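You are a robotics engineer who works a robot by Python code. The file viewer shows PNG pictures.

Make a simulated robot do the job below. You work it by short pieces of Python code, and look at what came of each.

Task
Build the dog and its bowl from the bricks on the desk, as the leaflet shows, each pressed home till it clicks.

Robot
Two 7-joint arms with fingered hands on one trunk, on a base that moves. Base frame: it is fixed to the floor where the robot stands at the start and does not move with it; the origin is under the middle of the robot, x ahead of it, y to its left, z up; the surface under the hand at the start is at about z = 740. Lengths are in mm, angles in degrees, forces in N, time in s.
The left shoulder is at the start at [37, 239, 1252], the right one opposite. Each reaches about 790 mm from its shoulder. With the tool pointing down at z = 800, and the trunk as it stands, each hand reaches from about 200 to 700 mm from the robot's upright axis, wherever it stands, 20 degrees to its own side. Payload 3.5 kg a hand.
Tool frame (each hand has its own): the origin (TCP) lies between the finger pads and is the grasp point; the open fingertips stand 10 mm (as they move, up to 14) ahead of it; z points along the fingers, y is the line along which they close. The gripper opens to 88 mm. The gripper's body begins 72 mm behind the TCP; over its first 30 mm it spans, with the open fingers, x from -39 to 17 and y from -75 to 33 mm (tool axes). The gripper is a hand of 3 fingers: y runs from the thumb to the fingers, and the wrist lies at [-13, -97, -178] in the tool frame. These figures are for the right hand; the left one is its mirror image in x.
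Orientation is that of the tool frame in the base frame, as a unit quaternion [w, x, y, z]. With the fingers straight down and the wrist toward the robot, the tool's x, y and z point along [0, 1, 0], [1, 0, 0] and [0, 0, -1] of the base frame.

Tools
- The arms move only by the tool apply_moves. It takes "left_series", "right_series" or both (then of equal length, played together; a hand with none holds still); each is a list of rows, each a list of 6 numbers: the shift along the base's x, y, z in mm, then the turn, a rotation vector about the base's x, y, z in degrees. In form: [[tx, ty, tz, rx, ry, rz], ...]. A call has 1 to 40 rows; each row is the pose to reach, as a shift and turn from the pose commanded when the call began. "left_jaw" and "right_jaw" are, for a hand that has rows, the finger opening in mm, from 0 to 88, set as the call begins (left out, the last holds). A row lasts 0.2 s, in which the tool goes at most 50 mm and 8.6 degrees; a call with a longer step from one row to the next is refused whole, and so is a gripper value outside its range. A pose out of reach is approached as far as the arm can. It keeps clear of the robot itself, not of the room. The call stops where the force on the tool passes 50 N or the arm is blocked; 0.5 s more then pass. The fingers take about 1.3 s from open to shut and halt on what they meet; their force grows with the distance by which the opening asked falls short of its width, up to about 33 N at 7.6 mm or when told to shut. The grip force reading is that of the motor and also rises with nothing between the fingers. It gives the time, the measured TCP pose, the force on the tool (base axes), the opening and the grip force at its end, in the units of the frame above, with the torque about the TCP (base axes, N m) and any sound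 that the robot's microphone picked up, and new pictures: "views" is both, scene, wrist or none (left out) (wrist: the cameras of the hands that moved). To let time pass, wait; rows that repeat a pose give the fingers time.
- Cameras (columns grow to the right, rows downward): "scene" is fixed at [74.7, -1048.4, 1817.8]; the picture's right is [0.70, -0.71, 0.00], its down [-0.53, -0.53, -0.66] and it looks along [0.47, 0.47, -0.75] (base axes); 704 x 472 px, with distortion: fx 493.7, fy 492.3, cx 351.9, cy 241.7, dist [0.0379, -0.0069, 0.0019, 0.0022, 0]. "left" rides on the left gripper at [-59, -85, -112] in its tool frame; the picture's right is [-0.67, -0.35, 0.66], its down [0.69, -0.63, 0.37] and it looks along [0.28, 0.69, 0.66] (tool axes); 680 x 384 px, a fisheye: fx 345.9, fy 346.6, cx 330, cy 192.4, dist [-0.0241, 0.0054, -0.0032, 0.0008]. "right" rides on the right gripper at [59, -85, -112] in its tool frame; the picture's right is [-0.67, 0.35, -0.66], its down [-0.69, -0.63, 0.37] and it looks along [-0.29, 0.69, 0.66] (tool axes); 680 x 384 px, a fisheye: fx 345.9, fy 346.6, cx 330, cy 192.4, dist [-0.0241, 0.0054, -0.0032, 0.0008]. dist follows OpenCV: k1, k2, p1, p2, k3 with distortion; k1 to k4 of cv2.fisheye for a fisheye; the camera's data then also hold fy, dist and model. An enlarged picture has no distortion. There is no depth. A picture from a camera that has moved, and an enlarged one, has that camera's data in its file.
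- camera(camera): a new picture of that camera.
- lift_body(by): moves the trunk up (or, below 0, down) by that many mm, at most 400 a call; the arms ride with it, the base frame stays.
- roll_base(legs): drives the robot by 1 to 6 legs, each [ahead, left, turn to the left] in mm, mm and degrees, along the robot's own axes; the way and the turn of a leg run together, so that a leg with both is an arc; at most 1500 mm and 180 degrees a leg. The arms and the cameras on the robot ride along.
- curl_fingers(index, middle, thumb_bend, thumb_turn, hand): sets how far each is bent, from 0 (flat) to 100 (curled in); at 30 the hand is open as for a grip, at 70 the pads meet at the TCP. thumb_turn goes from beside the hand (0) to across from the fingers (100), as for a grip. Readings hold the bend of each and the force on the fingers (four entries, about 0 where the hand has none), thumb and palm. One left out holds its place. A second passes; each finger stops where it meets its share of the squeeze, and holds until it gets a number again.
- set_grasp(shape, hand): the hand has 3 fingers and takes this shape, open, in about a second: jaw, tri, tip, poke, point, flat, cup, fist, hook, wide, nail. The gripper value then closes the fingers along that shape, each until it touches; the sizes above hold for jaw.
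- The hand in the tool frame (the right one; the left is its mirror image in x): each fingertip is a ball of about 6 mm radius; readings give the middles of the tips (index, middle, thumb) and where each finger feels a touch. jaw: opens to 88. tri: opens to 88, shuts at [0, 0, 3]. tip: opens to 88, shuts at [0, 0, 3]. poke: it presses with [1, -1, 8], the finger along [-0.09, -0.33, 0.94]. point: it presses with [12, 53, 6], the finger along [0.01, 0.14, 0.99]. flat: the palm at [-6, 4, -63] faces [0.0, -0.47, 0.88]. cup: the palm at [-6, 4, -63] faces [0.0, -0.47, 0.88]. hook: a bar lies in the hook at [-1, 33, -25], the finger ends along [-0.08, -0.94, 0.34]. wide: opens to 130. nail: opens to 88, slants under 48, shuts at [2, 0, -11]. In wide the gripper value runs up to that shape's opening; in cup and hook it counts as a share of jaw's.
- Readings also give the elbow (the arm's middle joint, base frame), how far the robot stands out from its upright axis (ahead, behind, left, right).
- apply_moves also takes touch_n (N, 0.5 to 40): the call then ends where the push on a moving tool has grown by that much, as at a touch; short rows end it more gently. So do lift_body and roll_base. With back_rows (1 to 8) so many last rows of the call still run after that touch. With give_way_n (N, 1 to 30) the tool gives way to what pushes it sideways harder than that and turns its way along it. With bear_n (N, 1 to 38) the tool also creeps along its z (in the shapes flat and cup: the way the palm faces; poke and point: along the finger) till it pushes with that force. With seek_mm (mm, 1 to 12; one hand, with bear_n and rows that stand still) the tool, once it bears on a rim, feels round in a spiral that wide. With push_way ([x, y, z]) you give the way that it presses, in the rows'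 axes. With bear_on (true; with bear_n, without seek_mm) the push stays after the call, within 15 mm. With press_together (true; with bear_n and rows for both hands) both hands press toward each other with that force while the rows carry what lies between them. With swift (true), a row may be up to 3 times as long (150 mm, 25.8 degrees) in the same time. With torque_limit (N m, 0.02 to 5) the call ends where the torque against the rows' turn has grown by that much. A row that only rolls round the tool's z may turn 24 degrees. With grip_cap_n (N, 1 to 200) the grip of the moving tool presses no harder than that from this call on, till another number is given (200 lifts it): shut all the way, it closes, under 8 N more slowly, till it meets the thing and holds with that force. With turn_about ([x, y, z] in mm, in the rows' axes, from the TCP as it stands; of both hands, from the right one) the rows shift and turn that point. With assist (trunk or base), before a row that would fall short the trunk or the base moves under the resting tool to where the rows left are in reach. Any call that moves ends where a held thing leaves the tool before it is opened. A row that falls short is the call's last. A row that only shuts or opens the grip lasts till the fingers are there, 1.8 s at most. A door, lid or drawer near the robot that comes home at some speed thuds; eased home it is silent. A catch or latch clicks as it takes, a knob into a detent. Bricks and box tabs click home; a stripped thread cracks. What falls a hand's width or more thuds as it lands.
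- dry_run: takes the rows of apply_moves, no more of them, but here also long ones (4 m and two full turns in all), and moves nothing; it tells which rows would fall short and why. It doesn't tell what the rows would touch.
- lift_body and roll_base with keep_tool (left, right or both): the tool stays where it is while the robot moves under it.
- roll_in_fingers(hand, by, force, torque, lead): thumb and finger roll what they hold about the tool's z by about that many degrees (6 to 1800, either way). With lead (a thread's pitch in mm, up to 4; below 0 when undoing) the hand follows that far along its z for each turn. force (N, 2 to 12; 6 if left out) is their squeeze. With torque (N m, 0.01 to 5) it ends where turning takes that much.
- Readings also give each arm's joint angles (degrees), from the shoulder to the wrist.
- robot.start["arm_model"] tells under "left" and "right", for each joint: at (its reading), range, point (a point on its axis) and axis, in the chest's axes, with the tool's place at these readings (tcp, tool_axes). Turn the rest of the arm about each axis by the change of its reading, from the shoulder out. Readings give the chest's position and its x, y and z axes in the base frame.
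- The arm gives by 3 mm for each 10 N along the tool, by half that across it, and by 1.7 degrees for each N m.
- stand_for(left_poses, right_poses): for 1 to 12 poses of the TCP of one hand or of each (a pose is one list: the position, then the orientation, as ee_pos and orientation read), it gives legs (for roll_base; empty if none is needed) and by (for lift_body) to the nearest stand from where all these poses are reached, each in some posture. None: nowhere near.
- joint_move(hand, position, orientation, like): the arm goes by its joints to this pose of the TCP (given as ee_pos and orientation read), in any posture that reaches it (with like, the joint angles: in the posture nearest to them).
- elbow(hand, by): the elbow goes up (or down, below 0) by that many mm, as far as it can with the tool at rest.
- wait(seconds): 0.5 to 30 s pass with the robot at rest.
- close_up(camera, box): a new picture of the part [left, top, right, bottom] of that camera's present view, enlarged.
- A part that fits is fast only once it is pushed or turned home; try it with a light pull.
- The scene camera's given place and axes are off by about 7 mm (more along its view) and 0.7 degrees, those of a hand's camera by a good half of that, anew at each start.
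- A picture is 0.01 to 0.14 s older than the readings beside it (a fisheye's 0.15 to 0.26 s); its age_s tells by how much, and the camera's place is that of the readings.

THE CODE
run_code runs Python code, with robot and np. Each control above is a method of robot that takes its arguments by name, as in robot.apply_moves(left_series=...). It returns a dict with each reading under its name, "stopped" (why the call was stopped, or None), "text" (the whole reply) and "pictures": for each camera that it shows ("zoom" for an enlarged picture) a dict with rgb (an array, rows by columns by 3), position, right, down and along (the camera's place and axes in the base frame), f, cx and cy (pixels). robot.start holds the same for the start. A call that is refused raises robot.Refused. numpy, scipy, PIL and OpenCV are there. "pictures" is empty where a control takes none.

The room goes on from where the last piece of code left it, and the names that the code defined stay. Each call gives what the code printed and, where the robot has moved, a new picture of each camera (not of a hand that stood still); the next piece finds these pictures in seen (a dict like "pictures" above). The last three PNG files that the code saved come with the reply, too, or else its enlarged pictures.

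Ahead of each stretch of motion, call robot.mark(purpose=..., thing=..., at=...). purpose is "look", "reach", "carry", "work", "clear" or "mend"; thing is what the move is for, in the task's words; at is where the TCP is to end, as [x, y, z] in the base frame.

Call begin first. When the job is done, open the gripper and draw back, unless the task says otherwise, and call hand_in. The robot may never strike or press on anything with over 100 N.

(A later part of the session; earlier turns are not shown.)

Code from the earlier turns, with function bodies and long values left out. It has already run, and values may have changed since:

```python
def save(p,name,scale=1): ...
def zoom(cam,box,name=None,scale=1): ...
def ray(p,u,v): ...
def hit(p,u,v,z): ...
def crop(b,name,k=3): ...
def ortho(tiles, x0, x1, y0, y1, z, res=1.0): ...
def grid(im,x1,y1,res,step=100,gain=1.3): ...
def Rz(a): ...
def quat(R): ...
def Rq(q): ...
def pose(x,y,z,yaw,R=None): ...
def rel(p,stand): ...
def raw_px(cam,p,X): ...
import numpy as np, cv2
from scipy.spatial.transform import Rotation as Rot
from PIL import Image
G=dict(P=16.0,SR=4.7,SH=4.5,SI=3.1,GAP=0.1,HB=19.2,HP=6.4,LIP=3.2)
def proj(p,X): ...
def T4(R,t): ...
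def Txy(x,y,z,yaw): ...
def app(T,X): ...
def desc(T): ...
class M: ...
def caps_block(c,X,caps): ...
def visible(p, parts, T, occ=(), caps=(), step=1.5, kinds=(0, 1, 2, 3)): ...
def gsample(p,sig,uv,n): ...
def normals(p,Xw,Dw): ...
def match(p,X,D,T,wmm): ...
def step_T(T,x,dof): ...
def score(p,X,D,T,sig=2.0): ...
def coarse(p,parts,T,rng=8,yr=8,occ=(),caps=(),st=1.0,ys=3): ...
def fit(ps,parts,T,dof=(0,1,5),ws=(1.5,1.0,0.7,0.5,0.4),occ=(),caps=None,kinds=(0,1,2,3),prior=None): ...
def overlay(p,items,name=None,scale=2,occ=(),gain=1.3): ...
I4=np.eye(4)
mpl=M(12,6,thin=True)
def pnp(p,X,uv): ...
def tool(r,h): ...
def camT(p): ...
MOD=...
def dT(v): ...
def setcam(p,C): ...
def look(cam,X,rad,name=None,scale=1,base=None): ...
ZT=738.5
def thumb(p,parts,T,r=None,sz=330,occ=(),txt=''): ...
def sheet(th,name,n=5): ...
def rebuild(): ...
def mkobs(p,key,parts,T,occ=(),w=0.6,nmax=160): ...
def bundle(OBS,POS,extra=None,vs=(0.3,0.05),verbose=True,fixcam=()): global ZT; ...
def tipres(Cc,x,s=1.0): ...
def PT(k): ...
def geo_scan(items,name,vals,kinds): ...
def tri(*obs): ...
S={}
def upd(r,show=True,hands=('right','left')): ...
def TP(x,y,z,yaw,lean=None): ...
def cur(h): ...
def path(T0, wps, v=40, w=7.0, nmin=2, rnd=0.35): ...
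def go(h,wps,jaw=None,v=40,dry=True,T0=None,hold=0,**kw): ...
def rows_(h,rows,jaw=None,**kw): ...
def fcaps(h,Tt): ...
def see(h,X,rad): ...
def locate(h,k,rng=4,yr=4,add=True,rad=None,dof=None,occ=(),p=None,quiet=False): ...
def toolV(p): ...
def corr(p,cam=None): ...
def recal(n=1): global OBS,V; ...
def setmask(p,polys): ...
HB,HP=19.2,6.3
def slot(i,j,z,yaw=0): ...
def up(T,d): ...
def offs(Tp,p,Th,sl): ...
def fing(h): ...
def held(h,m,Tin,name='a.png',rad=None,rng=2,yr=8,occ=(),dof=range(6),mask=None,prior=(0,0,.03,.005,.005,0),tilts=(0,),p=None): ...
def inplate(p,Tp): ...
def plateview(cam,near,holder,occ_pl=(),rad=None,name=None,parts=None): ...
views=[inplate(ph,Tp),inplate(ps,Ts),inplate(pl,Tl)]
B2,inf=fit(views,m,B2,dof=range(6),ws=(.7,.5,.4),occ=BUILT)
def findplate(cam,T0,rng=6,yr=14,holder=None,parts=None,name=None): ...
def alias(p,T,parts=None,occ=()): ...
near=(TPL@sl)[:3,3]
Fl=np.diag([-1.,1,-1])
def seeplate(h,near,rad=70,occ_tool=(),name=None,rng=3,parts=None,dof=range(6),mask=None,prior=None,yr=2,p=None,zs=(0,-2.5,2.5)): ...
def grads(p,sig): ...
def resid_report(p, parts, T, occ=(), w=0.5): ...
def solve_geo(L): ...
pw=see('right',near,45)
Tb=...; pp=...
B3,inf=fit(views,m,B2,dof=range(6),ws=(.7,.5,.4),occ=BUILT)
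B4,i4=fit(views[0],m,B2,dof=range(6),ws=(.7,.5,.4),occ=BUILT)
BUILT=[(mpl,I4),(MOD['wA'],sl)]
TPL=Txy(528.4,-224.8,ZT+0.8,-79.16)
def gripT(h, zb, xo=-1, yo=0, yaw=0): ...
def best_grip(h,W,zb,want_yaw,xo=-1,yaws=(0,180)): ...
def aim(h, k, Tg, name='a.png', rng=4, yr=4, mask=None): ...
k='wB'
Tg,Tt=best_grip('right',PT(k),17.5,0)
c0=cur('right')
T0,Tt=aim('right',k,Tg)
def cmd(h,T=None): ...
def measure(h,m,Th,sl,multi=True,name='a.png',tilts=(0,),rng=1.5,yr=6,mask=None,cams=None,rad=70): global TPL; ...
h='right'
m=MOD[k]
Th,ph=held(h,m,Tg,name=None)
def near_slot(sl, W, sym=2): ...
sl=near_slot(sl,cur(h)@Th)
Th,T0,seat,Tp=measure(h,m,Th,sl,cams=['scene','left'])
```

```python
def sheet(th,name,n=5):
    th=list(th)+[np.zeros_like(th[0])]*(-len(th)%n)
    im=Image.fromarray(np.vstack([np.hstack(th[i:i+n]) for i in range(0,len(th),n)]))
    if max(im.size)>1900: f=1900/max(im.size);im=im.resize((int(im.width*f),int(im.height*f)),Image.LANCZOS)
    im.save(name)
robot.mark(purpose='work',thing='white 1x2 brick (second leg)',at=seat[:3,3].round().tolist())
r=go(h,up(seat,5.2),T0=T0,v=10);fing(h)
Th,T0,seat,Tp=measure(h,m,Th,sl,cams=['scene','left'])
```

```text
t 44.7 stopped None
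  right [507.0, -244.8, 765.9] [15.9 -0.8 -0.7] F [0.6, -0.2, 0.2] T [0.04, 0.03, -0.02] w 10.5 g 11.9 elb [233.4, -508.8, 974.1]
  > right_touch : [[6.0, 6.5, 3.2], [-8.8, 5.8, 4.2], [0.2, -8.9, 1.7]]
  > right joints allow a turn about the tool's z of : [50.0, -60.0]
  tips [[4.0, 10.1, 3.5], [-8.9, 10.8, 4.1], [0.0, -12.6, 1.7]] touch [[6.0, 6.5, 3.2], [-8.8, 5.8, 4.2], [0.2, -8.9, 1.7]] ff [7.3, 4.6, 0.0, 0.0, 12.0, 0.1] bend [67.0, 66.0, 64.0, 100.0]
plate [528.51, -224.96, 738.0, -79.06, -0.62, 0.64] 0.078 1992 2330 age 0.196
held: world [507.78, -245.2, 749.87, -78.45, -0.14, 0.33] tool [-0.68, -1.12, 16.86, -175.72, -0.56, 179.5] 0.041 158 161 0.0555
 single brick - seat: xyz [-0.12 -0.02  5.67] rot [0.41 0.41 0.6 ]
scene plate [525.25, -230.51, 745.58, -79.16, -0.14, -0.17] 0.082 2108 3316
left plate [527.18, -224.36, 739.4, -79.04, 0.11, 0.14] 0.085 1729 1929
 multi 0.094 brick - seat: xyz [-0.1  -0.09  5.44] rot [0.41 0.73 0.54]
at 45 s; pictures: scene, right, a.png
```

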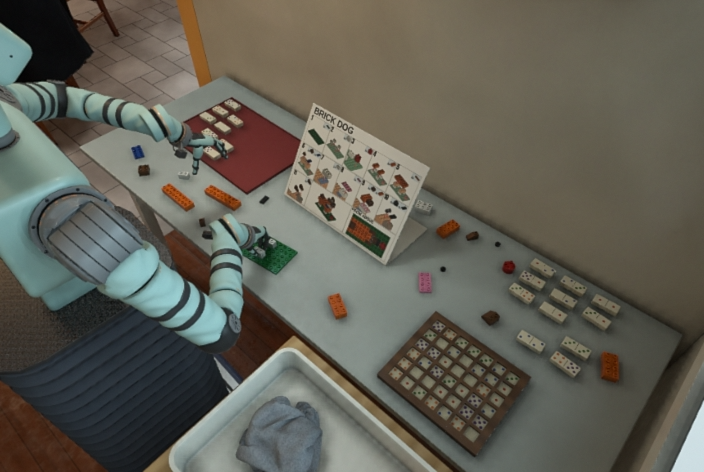

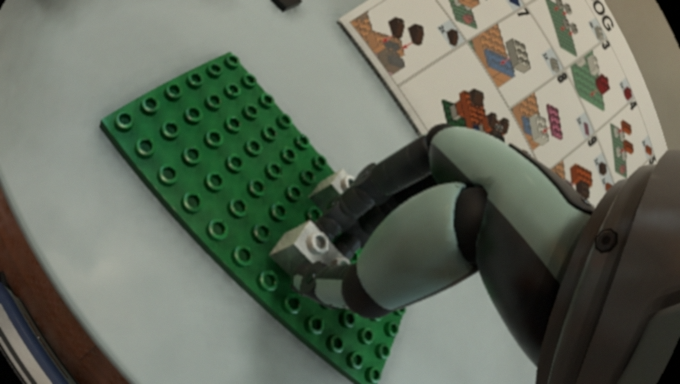

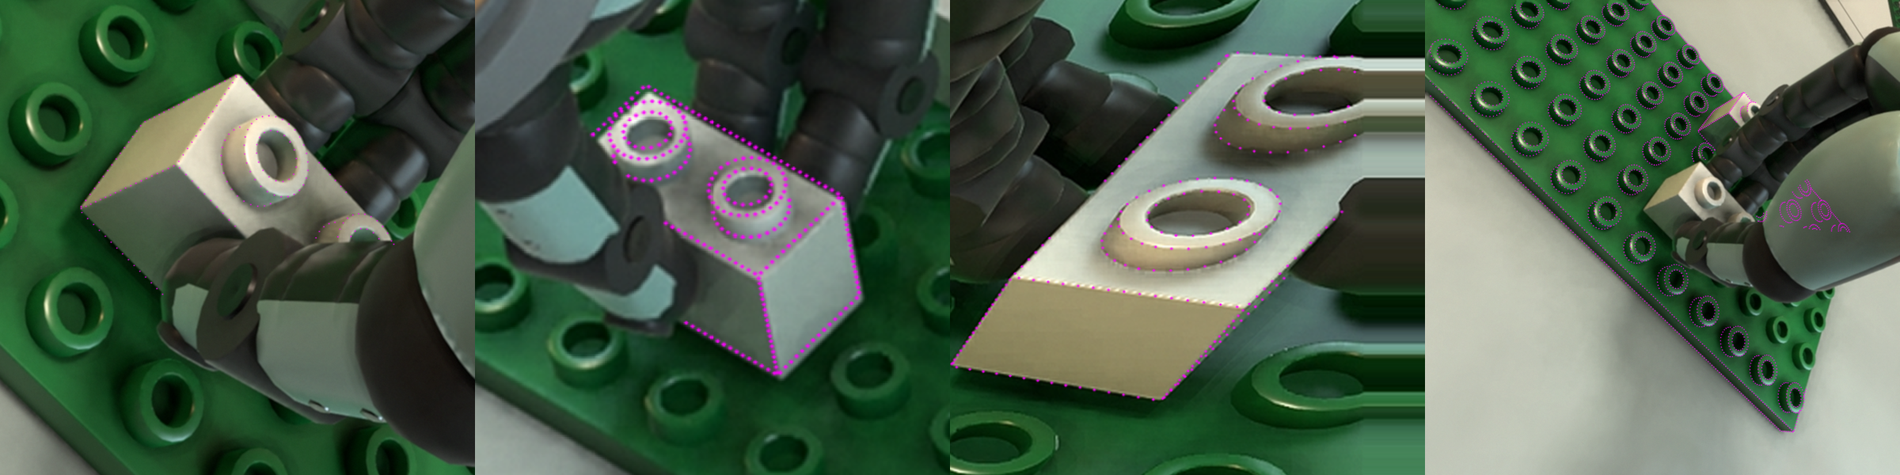

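```python
r=rows_(h,[[0,0,-d] for d in (1.5,3,4.5,6,7.5,9,10.5,12)],touch_n=20);fing(h)
Th,T0,seat,Tp=measure(h,m,Th,sl,cams=['scene','left'],tilts=(-5,5))
```

```text
t 46.6 stopped None
  right [508.1, -245.1, 759.0] [15.7 -1.1 -0.6] F [-1.5, -1.2, 15.9] T [-0.04, 0.03, -0.03] w 10.6 g 11.8 elb [234.9, -506.2, 971.4]
  > right_touch : [[4.8, 7.4, 3.2], [-9.2, 5.1, 3.3], [0.8, -8.8, 1.9]]
  > right joints allow a turn about the tool's z of : [50.0, -60.0]
  > heard : click
  tips [[4.0, 10.1, 3.5], [-8.9, 9.1, 2.6], [0.0, -12.6, 1.7]] touch [[4.8, 7.4, 3.2], [-9.2, 5.1, 3.3], [0.8, -8.8, 1.9]] ff [6.7, 5.5, 0.0, 0.1, 14.3, 0.0] bend [67.0, 67.0, 64.0, 100.0]
plate [529.35, -226.25, 738.36, -79.04, -0.15, 0.07] 0.079 2001 2348 age 0.196
held: world [508.07, -246.48, 745.36, -78.7, -0.25, -0.31] tool [-0.59, -2.31, 14.5, -175.5, -0.35, 178.65] 0.036 135 137 0.0555
 single brick - seat: xyz [-0.75  0.03  0.68] rot [-0.17  0.35  0.34]
scene plate [525.45, -230.9, 745.52, -79.07, -0.16, -0.14] 0.084 2064 3339
left plate [527.62, -224.68, 738.37, -78.97, 0.13, 0.2] 0.08 1674 1948
 multi 0.071 brick - seat: xyz [-0.07 -0.06  0.07] rot [-0.18 -0.02 -0.11]
at 47 s; pictures: scene, right, a.png
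```

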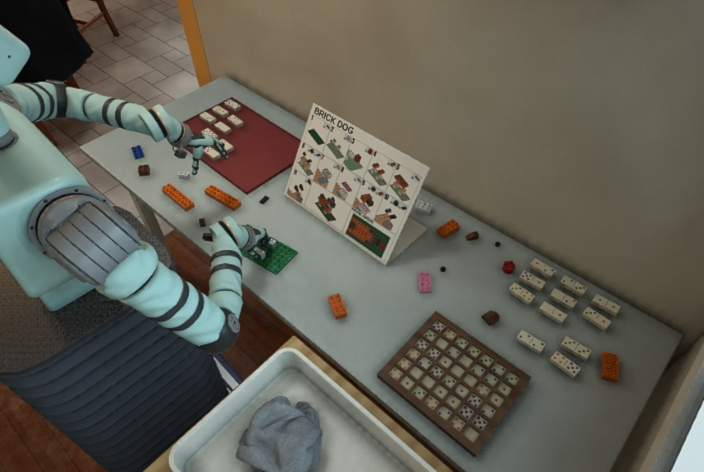

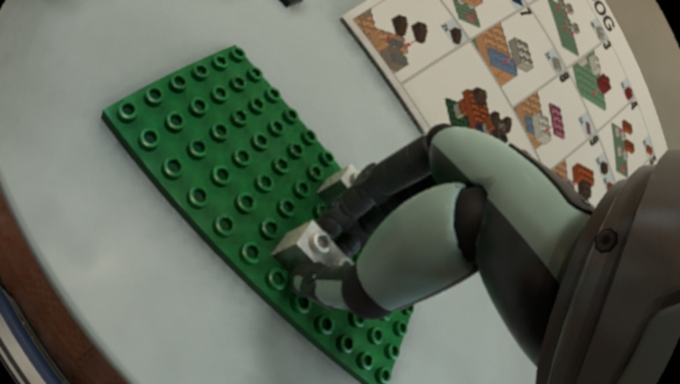

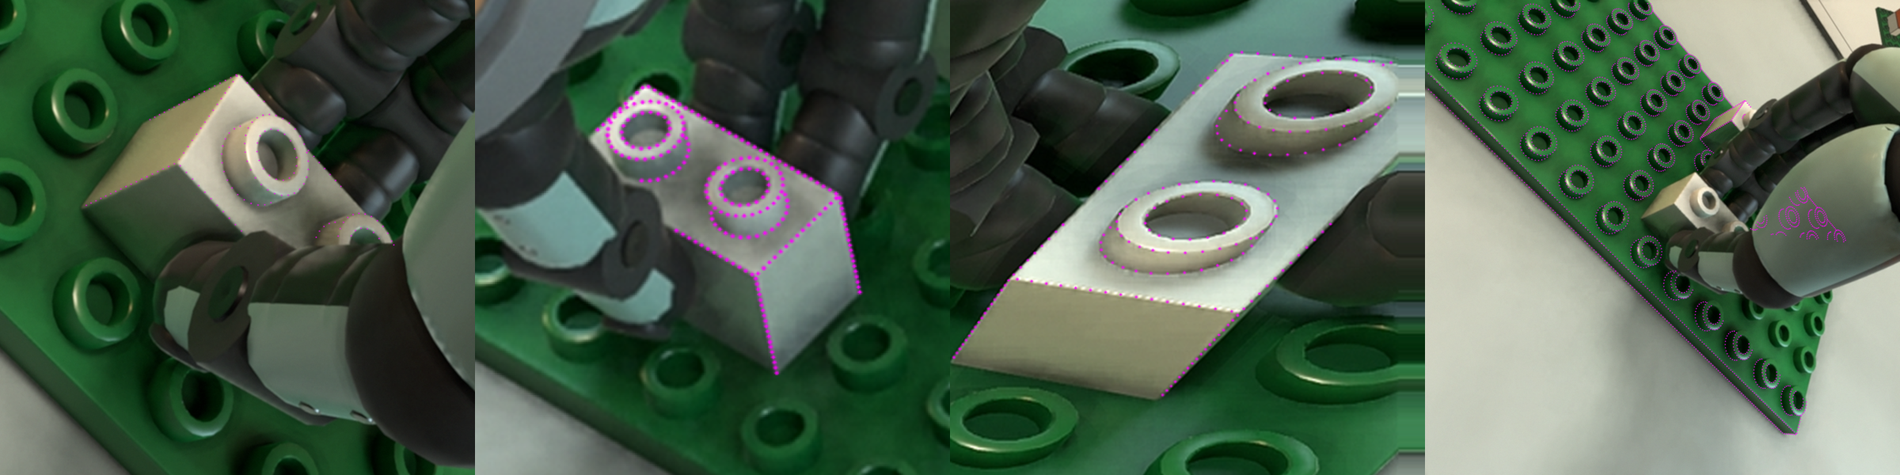

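```python
def go2(wl,wr,jl=None,jr=None,v=40,pre_l=(),pre_r=(),hold=0,T0l=None,T0r=None,**kw):
    R={}
    for h,w,pre,T0 in(('left',wl,pre_l,T0l),('right',wr,pre_r,T0r)):
        if w is None: continue
        if isinstance(w,np.ndarray): w=[w]
        T0=cmd(h,T0);pre=[list(map(float,q))+[0.]*(6-len(q)) for q in pre]
        T1=T0.copy()
        if pre: T1[:3,3]+=pre[-1][:3]
        rows=path(T1,w,v);sh=np.r_[T1[:3,3]-T0[:3,3],0,0,0]
        R[h]=pre+[(np.array(q)+sh).round(3).tolist() for q in rows]
    n=max(len(q) for q in R.values())+hold;a={}
    for h in R: a[h+'_series']=R[h]+[R[h][-1]]*(n-len(R[h]))
    d=robot.dry_run(**a)
    if 'every row is in reach' not in d['text']: print('DRY',d['text']);raise RuntimeError('out of reach')
    if jl is not None: a['left_jaw']=jl
    if jr is not None: a['right_jaw']=jr
    a.update(kw)
    return upd(robot.apply_moves(**a),hands=tuple(R))
BUILT.append((m,sl))
k='wC';Tg,Tt=best_grip('left',PT(k),17.5,0)
robot.mark(purpose='clear',thing='white 1x2 brick (second leg)',at=[540,-420,850])
r=rows_('right',[[0,0,4.5],[0,0,5]],jaw=28)
robot.mark(purpose='reach',thing='white 1x2 brick (third leg)',at=Tt[:3,3].round().tolist())
c0=cur('right')
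r=go2([up(Tt,60),up(Tt,30)],[up(c0,50),TP(540,-420,850,30)],jl=32,hold=1)
T0,Tt=aim('left',k,Tg)
```

```text
tool yaw 35.7
t 47.5 stopped None
  right [507.8, -244.0, 759.3] [15.7 -0.9 -0.6] F [0.2, 0.1, 2.0] T [-0.01, 0.01, 0.01] w 18.1 g 0.0 elb [234.9, -508.2, 971.3]
  > right_touch : [[8.1, 13.2, 10.9], [-8.2, 10.8, 10.9], [-4.1, -17.1, 9.1]]
  > right joints allow a turn about the tool's z of : [50.0, -60.0]
t 50.6 stopped None
  left [539.5, 193.1, 786.8] [35.6 -0.   0.2] F [0.1, -0.2, -0.1] T [0.01, 0.0, 0.0] w 31.5 g 0.1 elb [240.4, 289.9, 1092.2]
  right [538.1, -421.4, 850.6] [30.3  0.   0. ] F [0.2, 0.5, -0.4] T [0.04, 0.02, -0.01] w 29.2 g 0.0 elb [239.6, -660.0, 1075.1]
  > left joints allow a turn about the tool's z of : [350.0, -120.0]
  > right joints allow a turn about the tool's z of : [120.0, -250.0]
wC [538.57, 193.27, 738.74, -54.43, 0.0, 0.0] d [-1.26 -0.33  0.02] 0.067 194 212
at 51 s; pictures: scene, right, left, a.png
```

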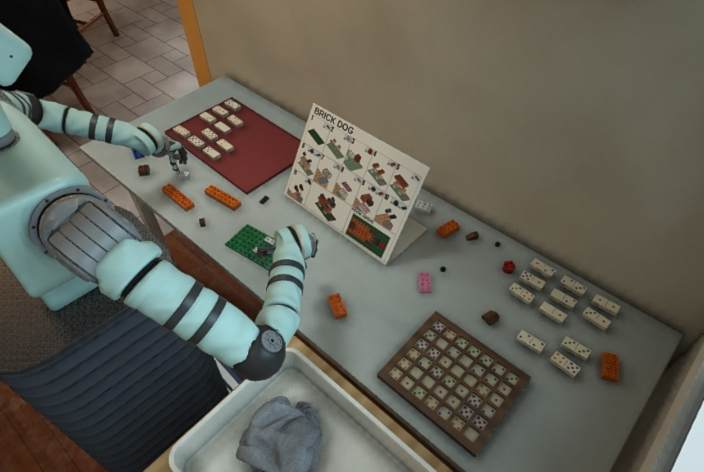

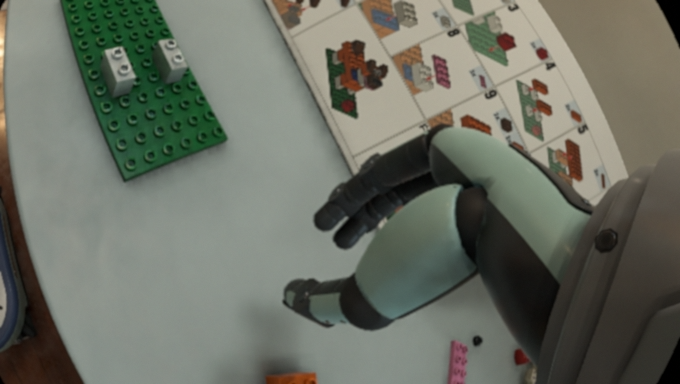

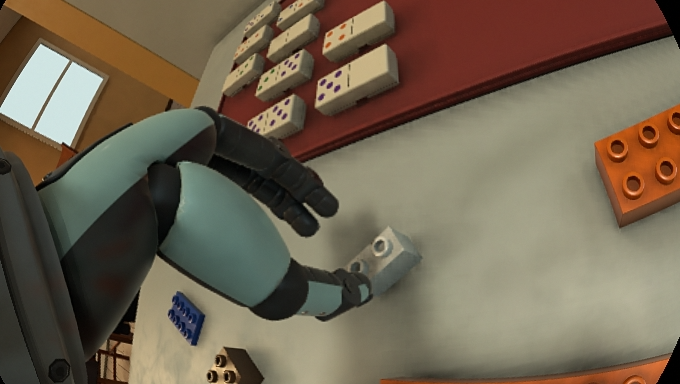

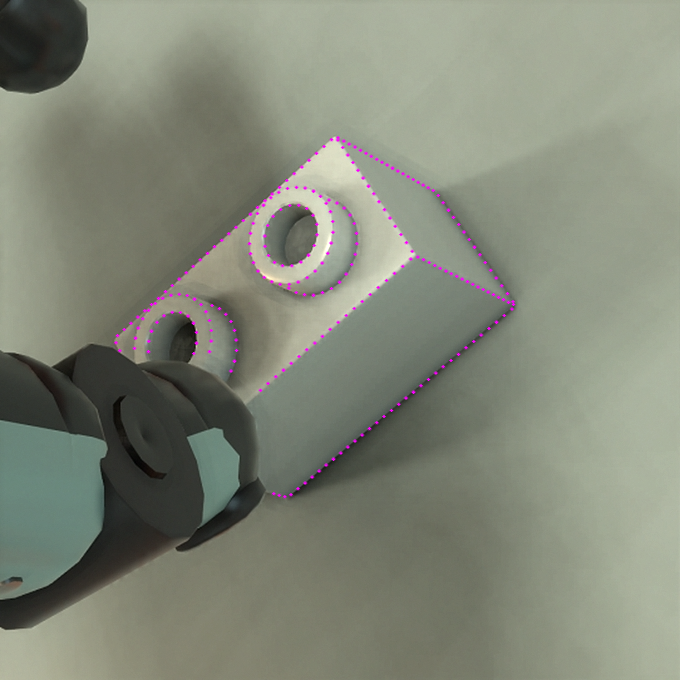

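```python
def go(h,wps,jaw=None,v=40,T0=None,hold=0,pre=(),**kw):
    if h=='left': return go2(wps,None,jl=jaw,v=v,T0l=T0,pre_l=pre,hold=hold,**kw)
    return go2(None,wps,jr=jaw,v=v,T0r=T0,pre_r=pre,hold=hold,**kw)
h='left';m=MOD[k]
TPL=findplate('scene',TPL,rng=3,yr=2)
r=go(h,Tt,T0=T0,v=22)
r=rows_(h,[[0,0,0]],jaw=0,grip_cap_n=12);fing(h)
Th,ph=held(h,m,Tg,name='b.png')
sl=near_slot(slot(1.5,4,HP),cur(h)@Th)
seat=TPL@sl@np.linalg.inv(Th)
robot.mark(purpose='carry',thing='white 1x2 brick (third leg)',at=seat[:3,3].round().tolist())
r=go(h,[up(cur(h),55),up(seat,48),up(seat,7.5)],v=40,hold=1);fing(h)
Th,T0,seat,Tp=measure(h,m,Th,sl,cams=['scene','right'])
```

```text
scene plate [528.03, -225.33, 738.83, -79.06, 0.0, 0.0] 0.161 2985 4656
t 51.6 stopped None
  left [541.0, 191.1, 755.8] [35.7  0.2  0. ] F [0.7, 0.6, 0.1] T [-0.04, -0.04, 0.0] w 31.2 g 0.0 elb [240.4, 272.6, 1078.8]
  > left joints allow a turn about the tool's z of : [150.0, -110.0]
t 52.9 stopped None
  left [541.2, 191.6, 755.3] [35.7  0.   0. ] F [-0.1, -0.1, -0.6] T [-0.02, 0.01, -0.03] w 12.3 g 12.5 elb [240.4, 272.6, 1078.8]
  > left_mean force : [-0.05, 0.08, 0.14]
  > left_touch : [[-4.5, 8.7, 2.6], [9.5, 7.9, 2.7], [0.3, -7.3, 3.0]]
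  > right_mean force : [-0.1, 0.0, -0.45]
  > left joints allow a turn about the tool's z of : [150.0, -110.0]
  tips [[-5.5, 11.9, 2.7], [8.4, 12.4, 3.0], [-0.3, -12.2, 3.0]] touch [[-4.5, 8.7, 2.6], [9.5, 7.9, 2.7], [0.3, -7.3, 3.0]] ff [4.2, 1.5, 0.1, 0.0, 5.6, 0.0] bend [65.0, 64.0, 65.0, 100.0]
held: world [539.23, 193.69, 737.91, -54.14, 0.38, 1.25] tool [1.64, 1.23, 17.51, 179.84, -0.37, -178.69] 0.049 147 154 0.0537
t 56.6 stopped None
  left [539.0, -160.1, 770.8] [10.9  1.9 -0.4] F [-0.5, -0.1, -0.3] T [-0.01, 0.02, 0.01] w 11.8 g 11.8 elb [327.3, 94.1, 1013.4]
  > left_touch : [[-5.0, 8.4, 2.6], [8.8, 7.4, 3.1], [-0.3, -7.6, 2.3]]
  > left joints allow a turn about the tool's z of : [150.0, -60.0]
  tips [[-5.4, 11.7, 2.9], [9.0, 12.5, 3.5], [1.4, -11.5, 2.4]] touch [[-5.0, 8.4, 2.6], [8.8, 7.4, 3.1], [-0.3, -7.6, 2.3]] ff [7.9, 3.3, 0.0, 0.0, 11.0, 0.1] bend [65.0, 64.0, 65.0, 100.0]
plate [527.41, -223.22, 739.51, -78.95, 0.08, 0.13] 0.075 1933 2097 age 0.207
held: world [538.7, -157.06, 754.34, -81.42, -0.13, -3.28] tool [2.22, 1.93, 17.37, -177.73, -0.42, 178.51] 0.038 154 161 0.0518
 single brick - seat: xyz [ 0.02 -1.24  8.39] rot [-0.79  3.33 -2.47]
scene plate [525.35, -230.9, 745.75, -79.07, -0.17, -0.16] 0.08 2187 3049
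right plate [527.85, -225.67, 739.16, -79.02, -0.03, 0.08] 0.086 2948 3219
 multi 0.082 brick - seat: xyz [-0.29 -1.46  8.9 ] rot [-0.84  3.26 -2.42]
at 57 s; pictures: scene, left, b.png, a.png
```

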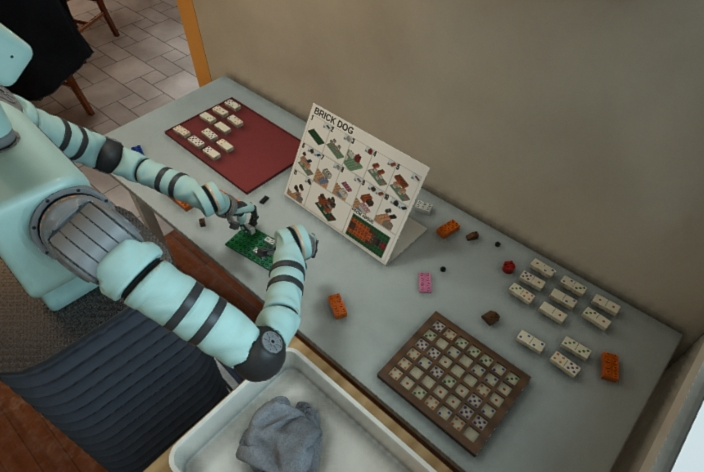

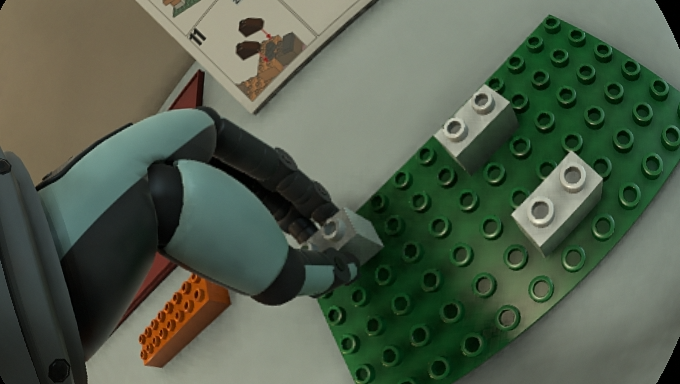

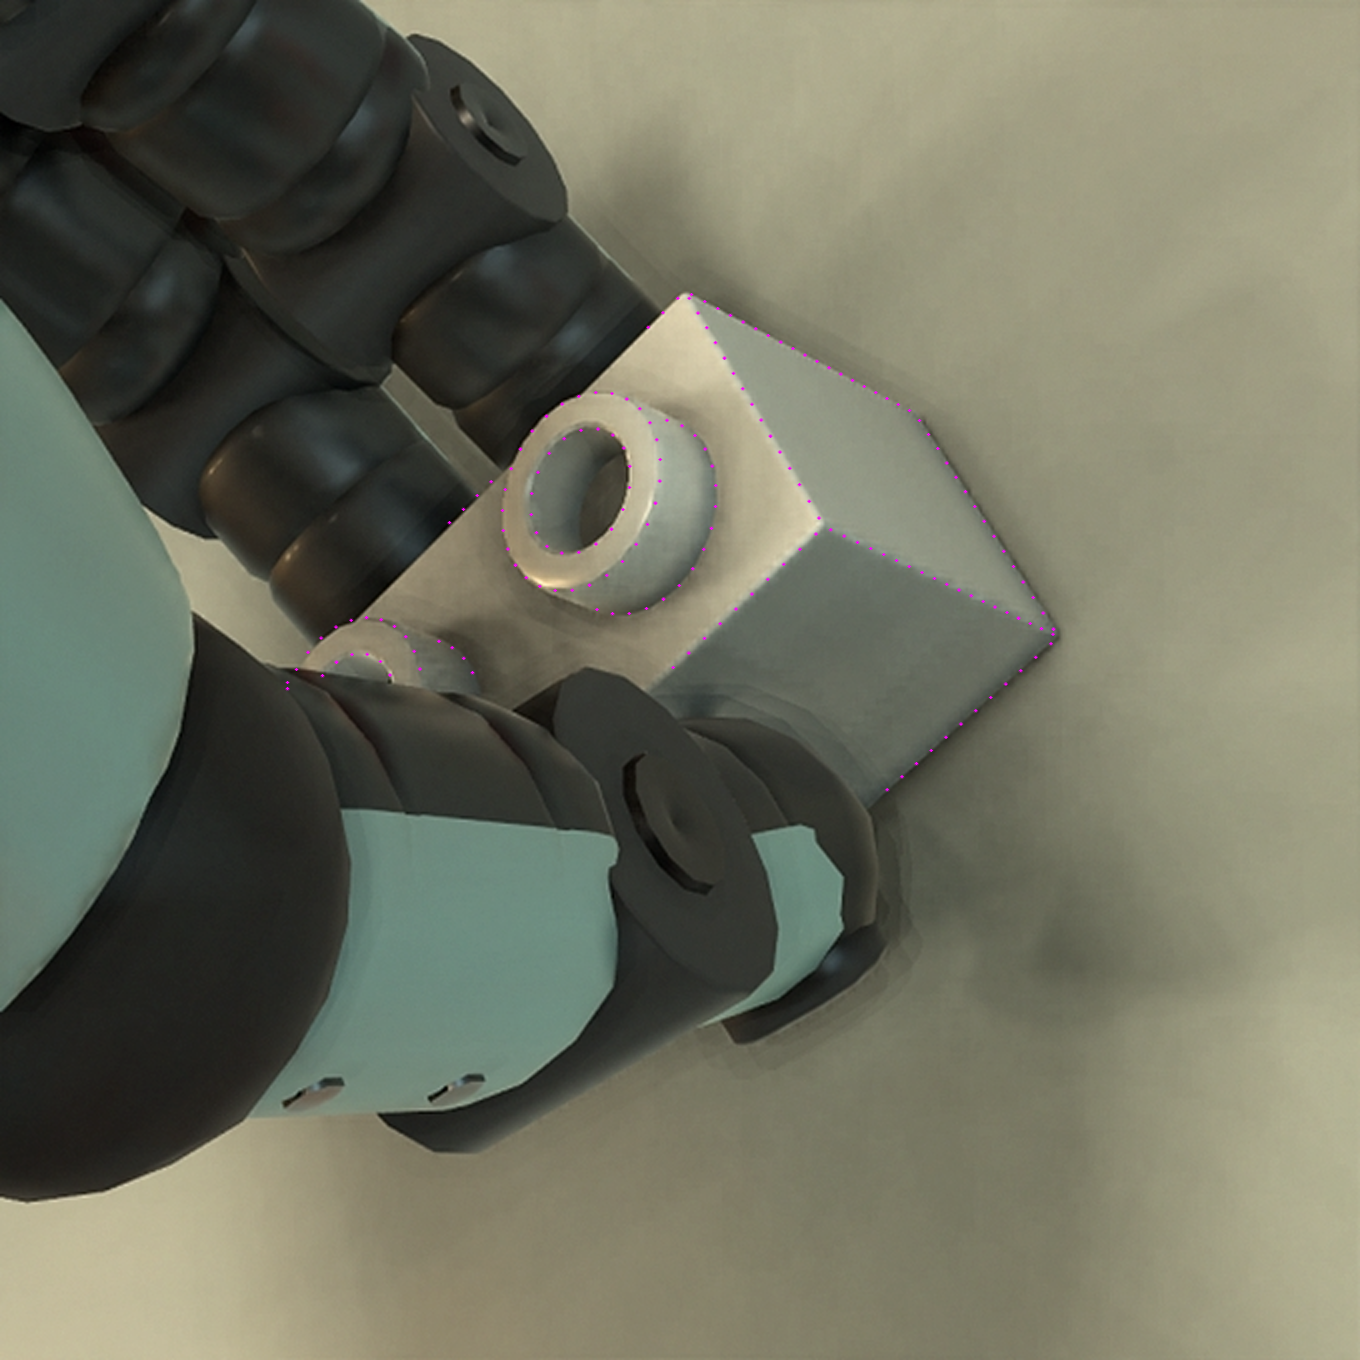

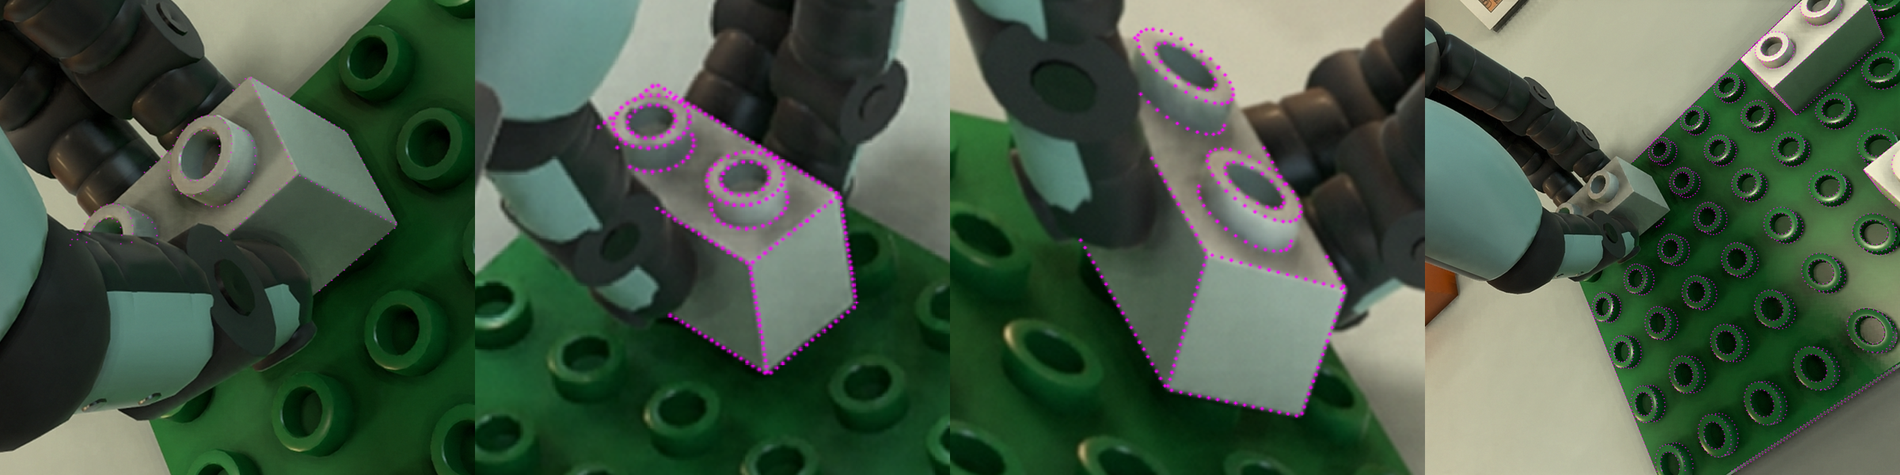

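```python
def err(h,Th,T0,seat,m):
    # worst sideways miss of the piece's bottom corners, and its height
    A=T0@Th;B=seat@Th;C=np.array([[x*max(m.a-8,0.1),y*max(m.b-8,0.1),0] for x in(-1,1) for y in(-1,1)])
    d=app(A,C)-app(B,C);return np.linalg.norm(d[:,:2],axis=1).max().round(2),d[:,2].min().round(2),d[:,2].max().round(2)
def press(h,T0,seat,F=16,touch=None,step=1.5,**kw):
    d=seat[:3,3]-T0[:3,3];rv=Rot.from_matrix(seat[:3,:3]@T0[:3,:3].T).as_rotvec(degrees=True)
    D=-d[2]+0.36*F+1.0;n=int(np.ceil(D/step))
    return rows_(h,[[d[0],d[1],-D*(i+1)/n,*rv] for i in range(n)],touch_n=touch or F+6,**kw)
robot.mark(purpose='work',thing='white 1x2 brick (third leg)',at=seat[:3,3].round().tolist())
r=go(h,up(seat,5.3),T0=T0,v=10,hold=1);fing(h)
Th,T0,seat,Tp=measure(h,m,Th,sl,cams=['scene','right'])
e=err(h,Th,T0,seat,m);print(e)
if e[0]<0.8:
    r=press(h,T0,seat,16);fing(h)
    Th,T0,seat,Tp=measure(h,m,Th,sl,cams=['scene','right'],tilts=(-5,5))
```

```text
t 57.3 stopped None
  left [537.6, -160.4, 768.6] [13.1 -2.  -0.1] F [-0.3, -0.3, -0.5] T [0.01, -0.02, 0.03] w 11.8 g 12.3 elb [319.3, 86.5, 1007.5]
  > left_touch : [[-5.5, 7.5, 3.3], [8.4, 7.4, 3.3], [0.5, -6.4, 2.8]]
  > left joints allow a turn about the tool's z of : [160.0, -50.0]
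  tips [[-5.4, 11.7, 2.9], [9.0, 12.5, 3.5], [1.4, -11.5, 2.4]] touch [[-5.5, 7.5, 3.3], [8.4, 7.4, 3.3], [0.5, -6.4, 2.8]] ff [7.8, 3.1, 0.1, 0.0, 11.1, 0.1] bend [65.0, 64.0, 65.0, 100.0]
plate [528.54, -225.37, 737.8, -78.32, 0.1, 1.24] 0.073 1794 1960 age 0.207
held: world [539.36, -156.39, 751.14, -79.2, 0.45, 0.31] tool [2.22, 1.87, 17.41, -177.73, -0.44, 178.36] 0.043 151 161 0.052
 single brick - seat: xyz [0.41 1.49 6.41] rot [ 0.16  0.99 -0.87]
scene plate [525.31, -230.98, 745.83, -79.07, -0.18, -0.15] 0.079 2122 2936
right plate [527.67, -225.81, 739.2, -79.01, -0.02, 0.07] 0.085 2915 3188
 multi 0.09 brick - seat: xyz [-0.05  1.14  6.89] rot [ 0.21  0.92 -0.76]
(np.float64(1.17), np.float64(6.84), np.float64(6.95))
at 57 s; pictures: scene, left, a.png
```

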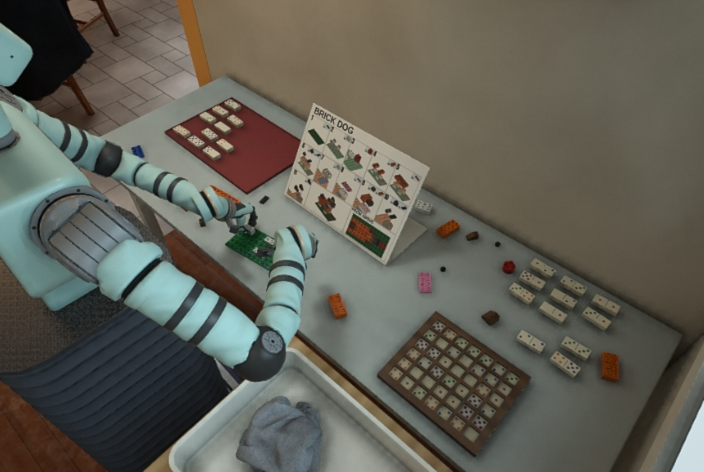

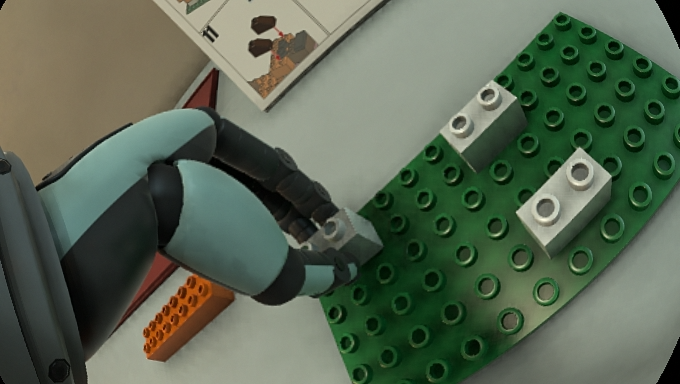

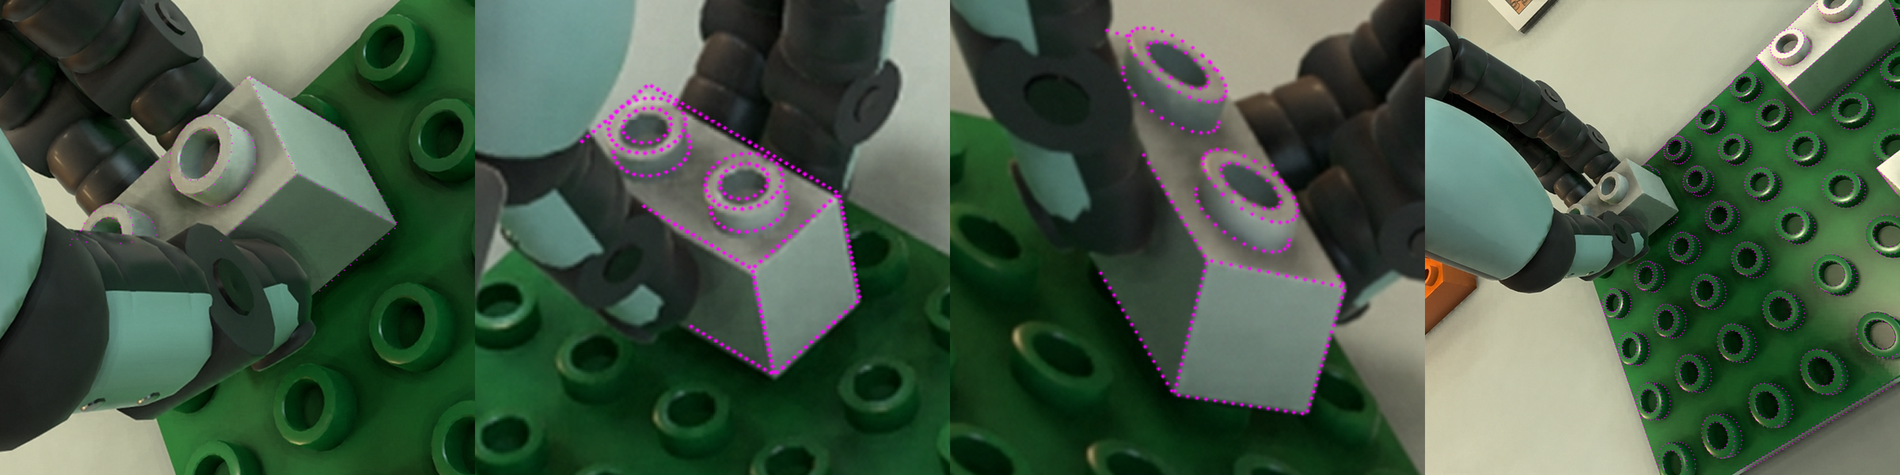

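```python
def settle(): return upd(robot.wait(seconds=0.5),False)
def measure2(h,m,Th,sl,**kw):
    r=settle()
    if 'heard' in r: print('HEARD',r['heard'])
    Th,T0,seat,Tp=measure(h,m,Th,sl,**kw);e=err(h,Th,T0,seat,m);print(' miss,zmin,zmax',[float(q) for q in e],'F',S[h+'_ft_force']);return Th,T0,seat,Tp,e
Th,T0,seat,Tp,e=measure2(h,m,Th,sl,cams=['scene','right'])
```

```text
plate [527.79, -225.07, 739.25, -79.04, 0.13, 0.15] 0.072 1846 2011 age 0.184
held: world [539.58, -156.35, 751.02, -79.3, 0.44, 0.24] tool [2.24, 1.91, 17.45, -177.64, -0.41, 178.31] 0.05 152 161 0.0515
 single brick - seat: xyz [0.42 1.34 5.26] rot [ 0.33 -0.03 -0.27]
scene plate [525.36, -230.88, 745.73, -79.06, -0.17, -0.15] 0.08 2163 3028
right plate [527.88, -225.67, 739.27, -79.01, -0.03, 0.08] 0.086 2925 3203
 multi 0.064 brick - seat: xyz [0.13 1.13 5.75] rot [ 0.45 -0.23 -0.1 ]
 miss,zmin,zmax [1.14, 5.7, 5.81] F [0.1, -1.1, -0.1]
at 58 s; pictures: scene, a.png
```

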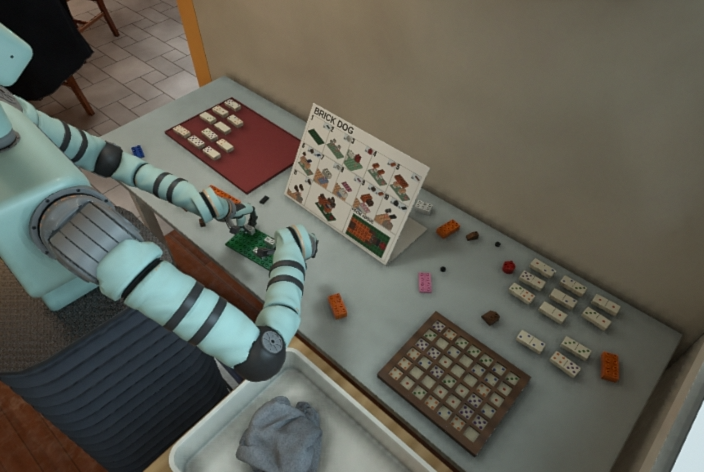

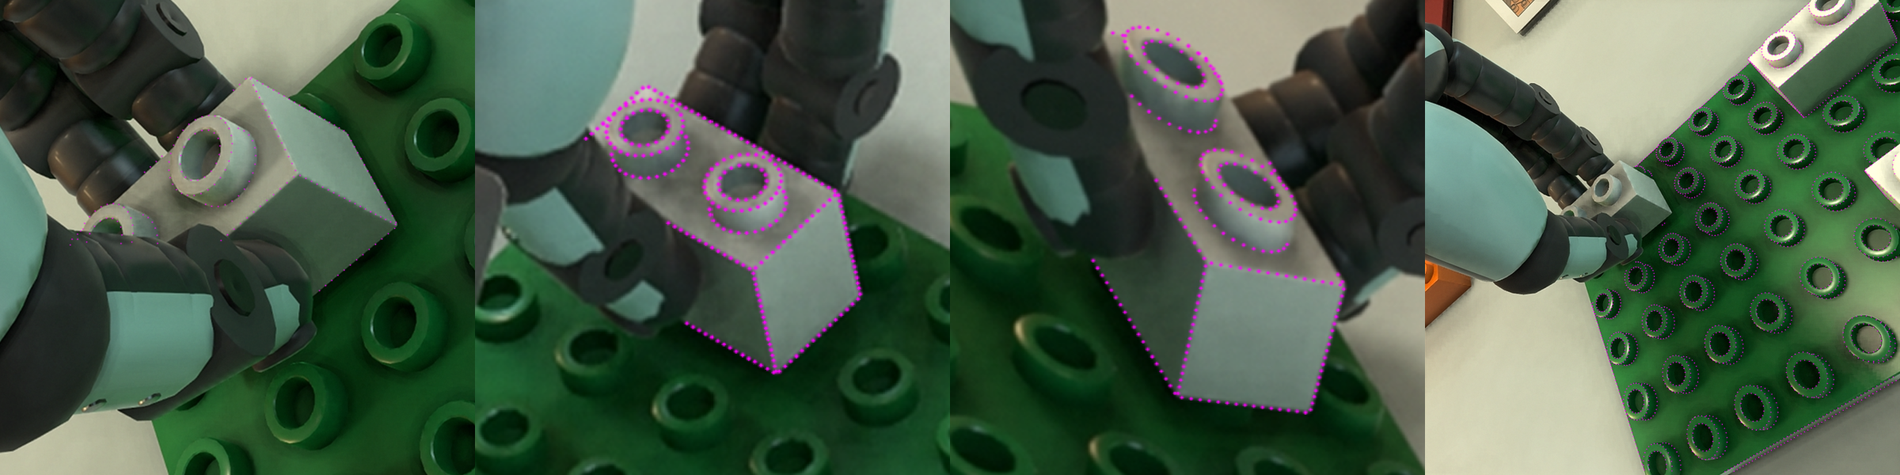

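```python
def press(h,T0,seat,F=16,touch=None,step=1.5,zc=5.0,**kw):
    d=seat[:3,3]-T0[:3,3];rv=Rot.from_matrix(seat[:3,:3]@T0[:3,:3].T).as_rotvec(degrees=True)
    z0=min(0,d[2]+zc) if np.hypot(d[0],d[1])>0.35 or np.linalg.norm(rv)>1 else None
    rows=[[d[0],d[1],z0/2,*rv],[d[0],d[1],z0,*rv]] if z0 is not None else []
    z0=z0 or 0;D=-d[2]+0.36*F+1.0;n=int(np.ceil((D+z0)/step))
    rows+=[[d[0],d[1],z0+(-D-z0)*(i+1)/n,*rv] for i in range(n)]
    return rows_(h,rows,touch_n=touch or F+6,**kw)
r=press(h,T0,seat,16);fing(h)
Th,T0,seat,Tp,e=measure2(h,m,Th,sl,cams=['scene','right'],tilts=(-5,5))
```

```text
t 60.2 stopped None
  left [538.5, -159.7, 759.2] [13.1 -1.9 -0.8] F [-0.2, 1.2, 13.6] T [0.01, 0.01, 0.01] w 12.4 g 11.9 elb [319.4, 86.3, 1007.6]
  > left_touch : [[-3.9, 7.3, 3.8], [9.7, 8.0, 1.6], [0.9, -8.3, 3.2]]
  > left joints allow a turn about the tool's z of : [160.0, -50.0]
  > heard : click
  tips [[-5.4, 11.7, 2.9], [10.4, 11.6, 2.9], [1.4, -11.5, 2.4]] touch [[-3.9, 7.3, 3.8], [9.7, 8.0, 1.6], [0.9, -8.3, 3.2]] ff [8.9, 4.9, 0.0, 0.0, 14.8, 0.0] bend [66.0, 65.0, 65.0, 100.0]
plate [526.63, -224.94, 740.0, -78.98, 0.07, 0.1] 0.072 1800 1891 age 0.194
held: world [537.45, -157.82, 746.73, -79.16, 0.12, -0.35] tool [2.36, 0.68, 14.74, -177.66, -0.81, 177.74] 0.031 134 144 0.0477
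 single brick - seat: xyz [-0.49 -0.28  0.31] rot [-0.03  0.45 -0.18]
scene plate [525.53, -230.41, 745.77, -79.11, -0.17, -0.16] 0.08 2117 2965
right plate [528.08, -225.14, 739.16, -79.08, -0.04, 0.06] 0.082 2883 3131
 multi 0.067 brick - seat: xyz [ 0.07  0.06 -0.02] rot [ 0.02 -0.21 -0.17]
 miss,zmin,zmax [0.11, -0.02, -0.02] F [-0.1, 1.9, 13.1]
at 61 s; pictures: scene, left, a.png
```

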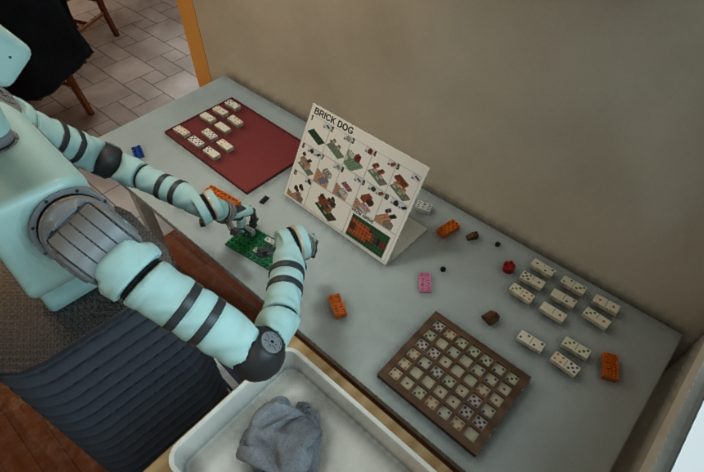

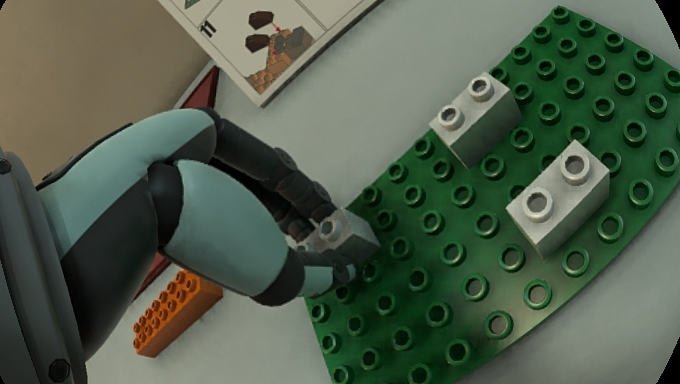

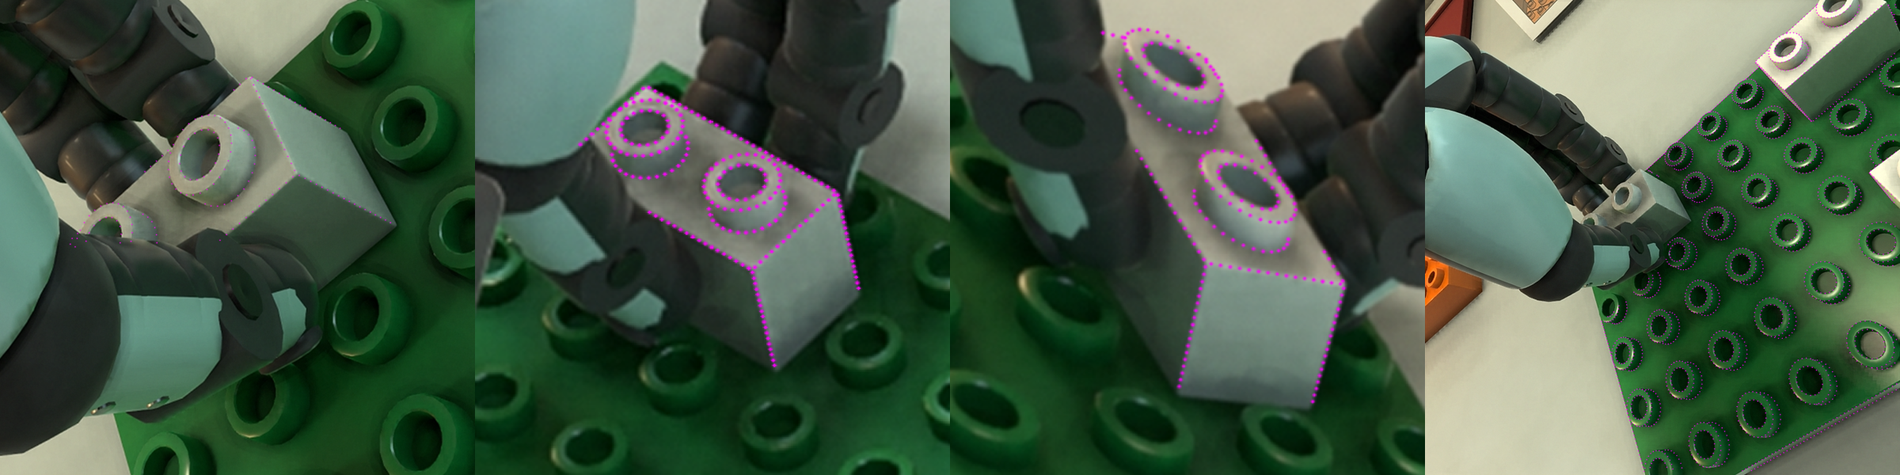

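```python
BUILT.append((m,sl))
def release(h,jaw,F=None):
    F=S[h+'_ft_force'][2] if F is None else F
    d=max(0,F*0.3)
    return rows_(h,[[0,0,d+1.0],[0,0,d+2.0],[0,0,d+2.5]],jaw=jaw)
robot.mark(purpose='clear',thing='white 1x2 brick (third leg)',at=[500,40,930])
r=release('left',26)
c0=cur('left')
r=go('left',[up(c0,55),TP(500,40,930,-10)])
settle()
a=corr(zoom('right',[0,150,120,384],'a.png',2),'right')
b=corr(zoom('left',[560,150,680,384],'b.png',2),'left')
for lo,hi,yaw,z in ((600,1100,0,752),):
    for i in range(8):
        x=(lo+hi)/2;q=robot.stand_for(right_poses=[pose(x,-188.5-241,z,yaw)])
        if q['legs']==[]: lo=x;by=q['by']
        else: hi=x
    print('max reach',lo-110.7,by)
```

```text
t 61.8 stopped None
  left [538.6, -158.6, 761.4] [13.1 -1.6 -0.8] F [-0.8, 0.1, -0.3] T [0.0, -0.01, -0.01] w 23.5 g 0.1 elb [317.1, 87.9, 1004.5]
  > left joints allow a turn about the tool's z of : [160.0, -50.0]
t 64.6 stopped None
  left [498.7, 39.5, 928.6] [-9.5  0.2  0.3] F [0.3, -0.1, -0.1] T [0.04, -0.01, -0.03] w 25.5 g 0.0 elb [260.5, 310.1, 1152.5]
  > left joints allow a turn about the tool's z of : [290.0, -60.0]
max reach 721.721875 -300.0
at 65 s; pictures: scene, left, a.png, b.png
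```

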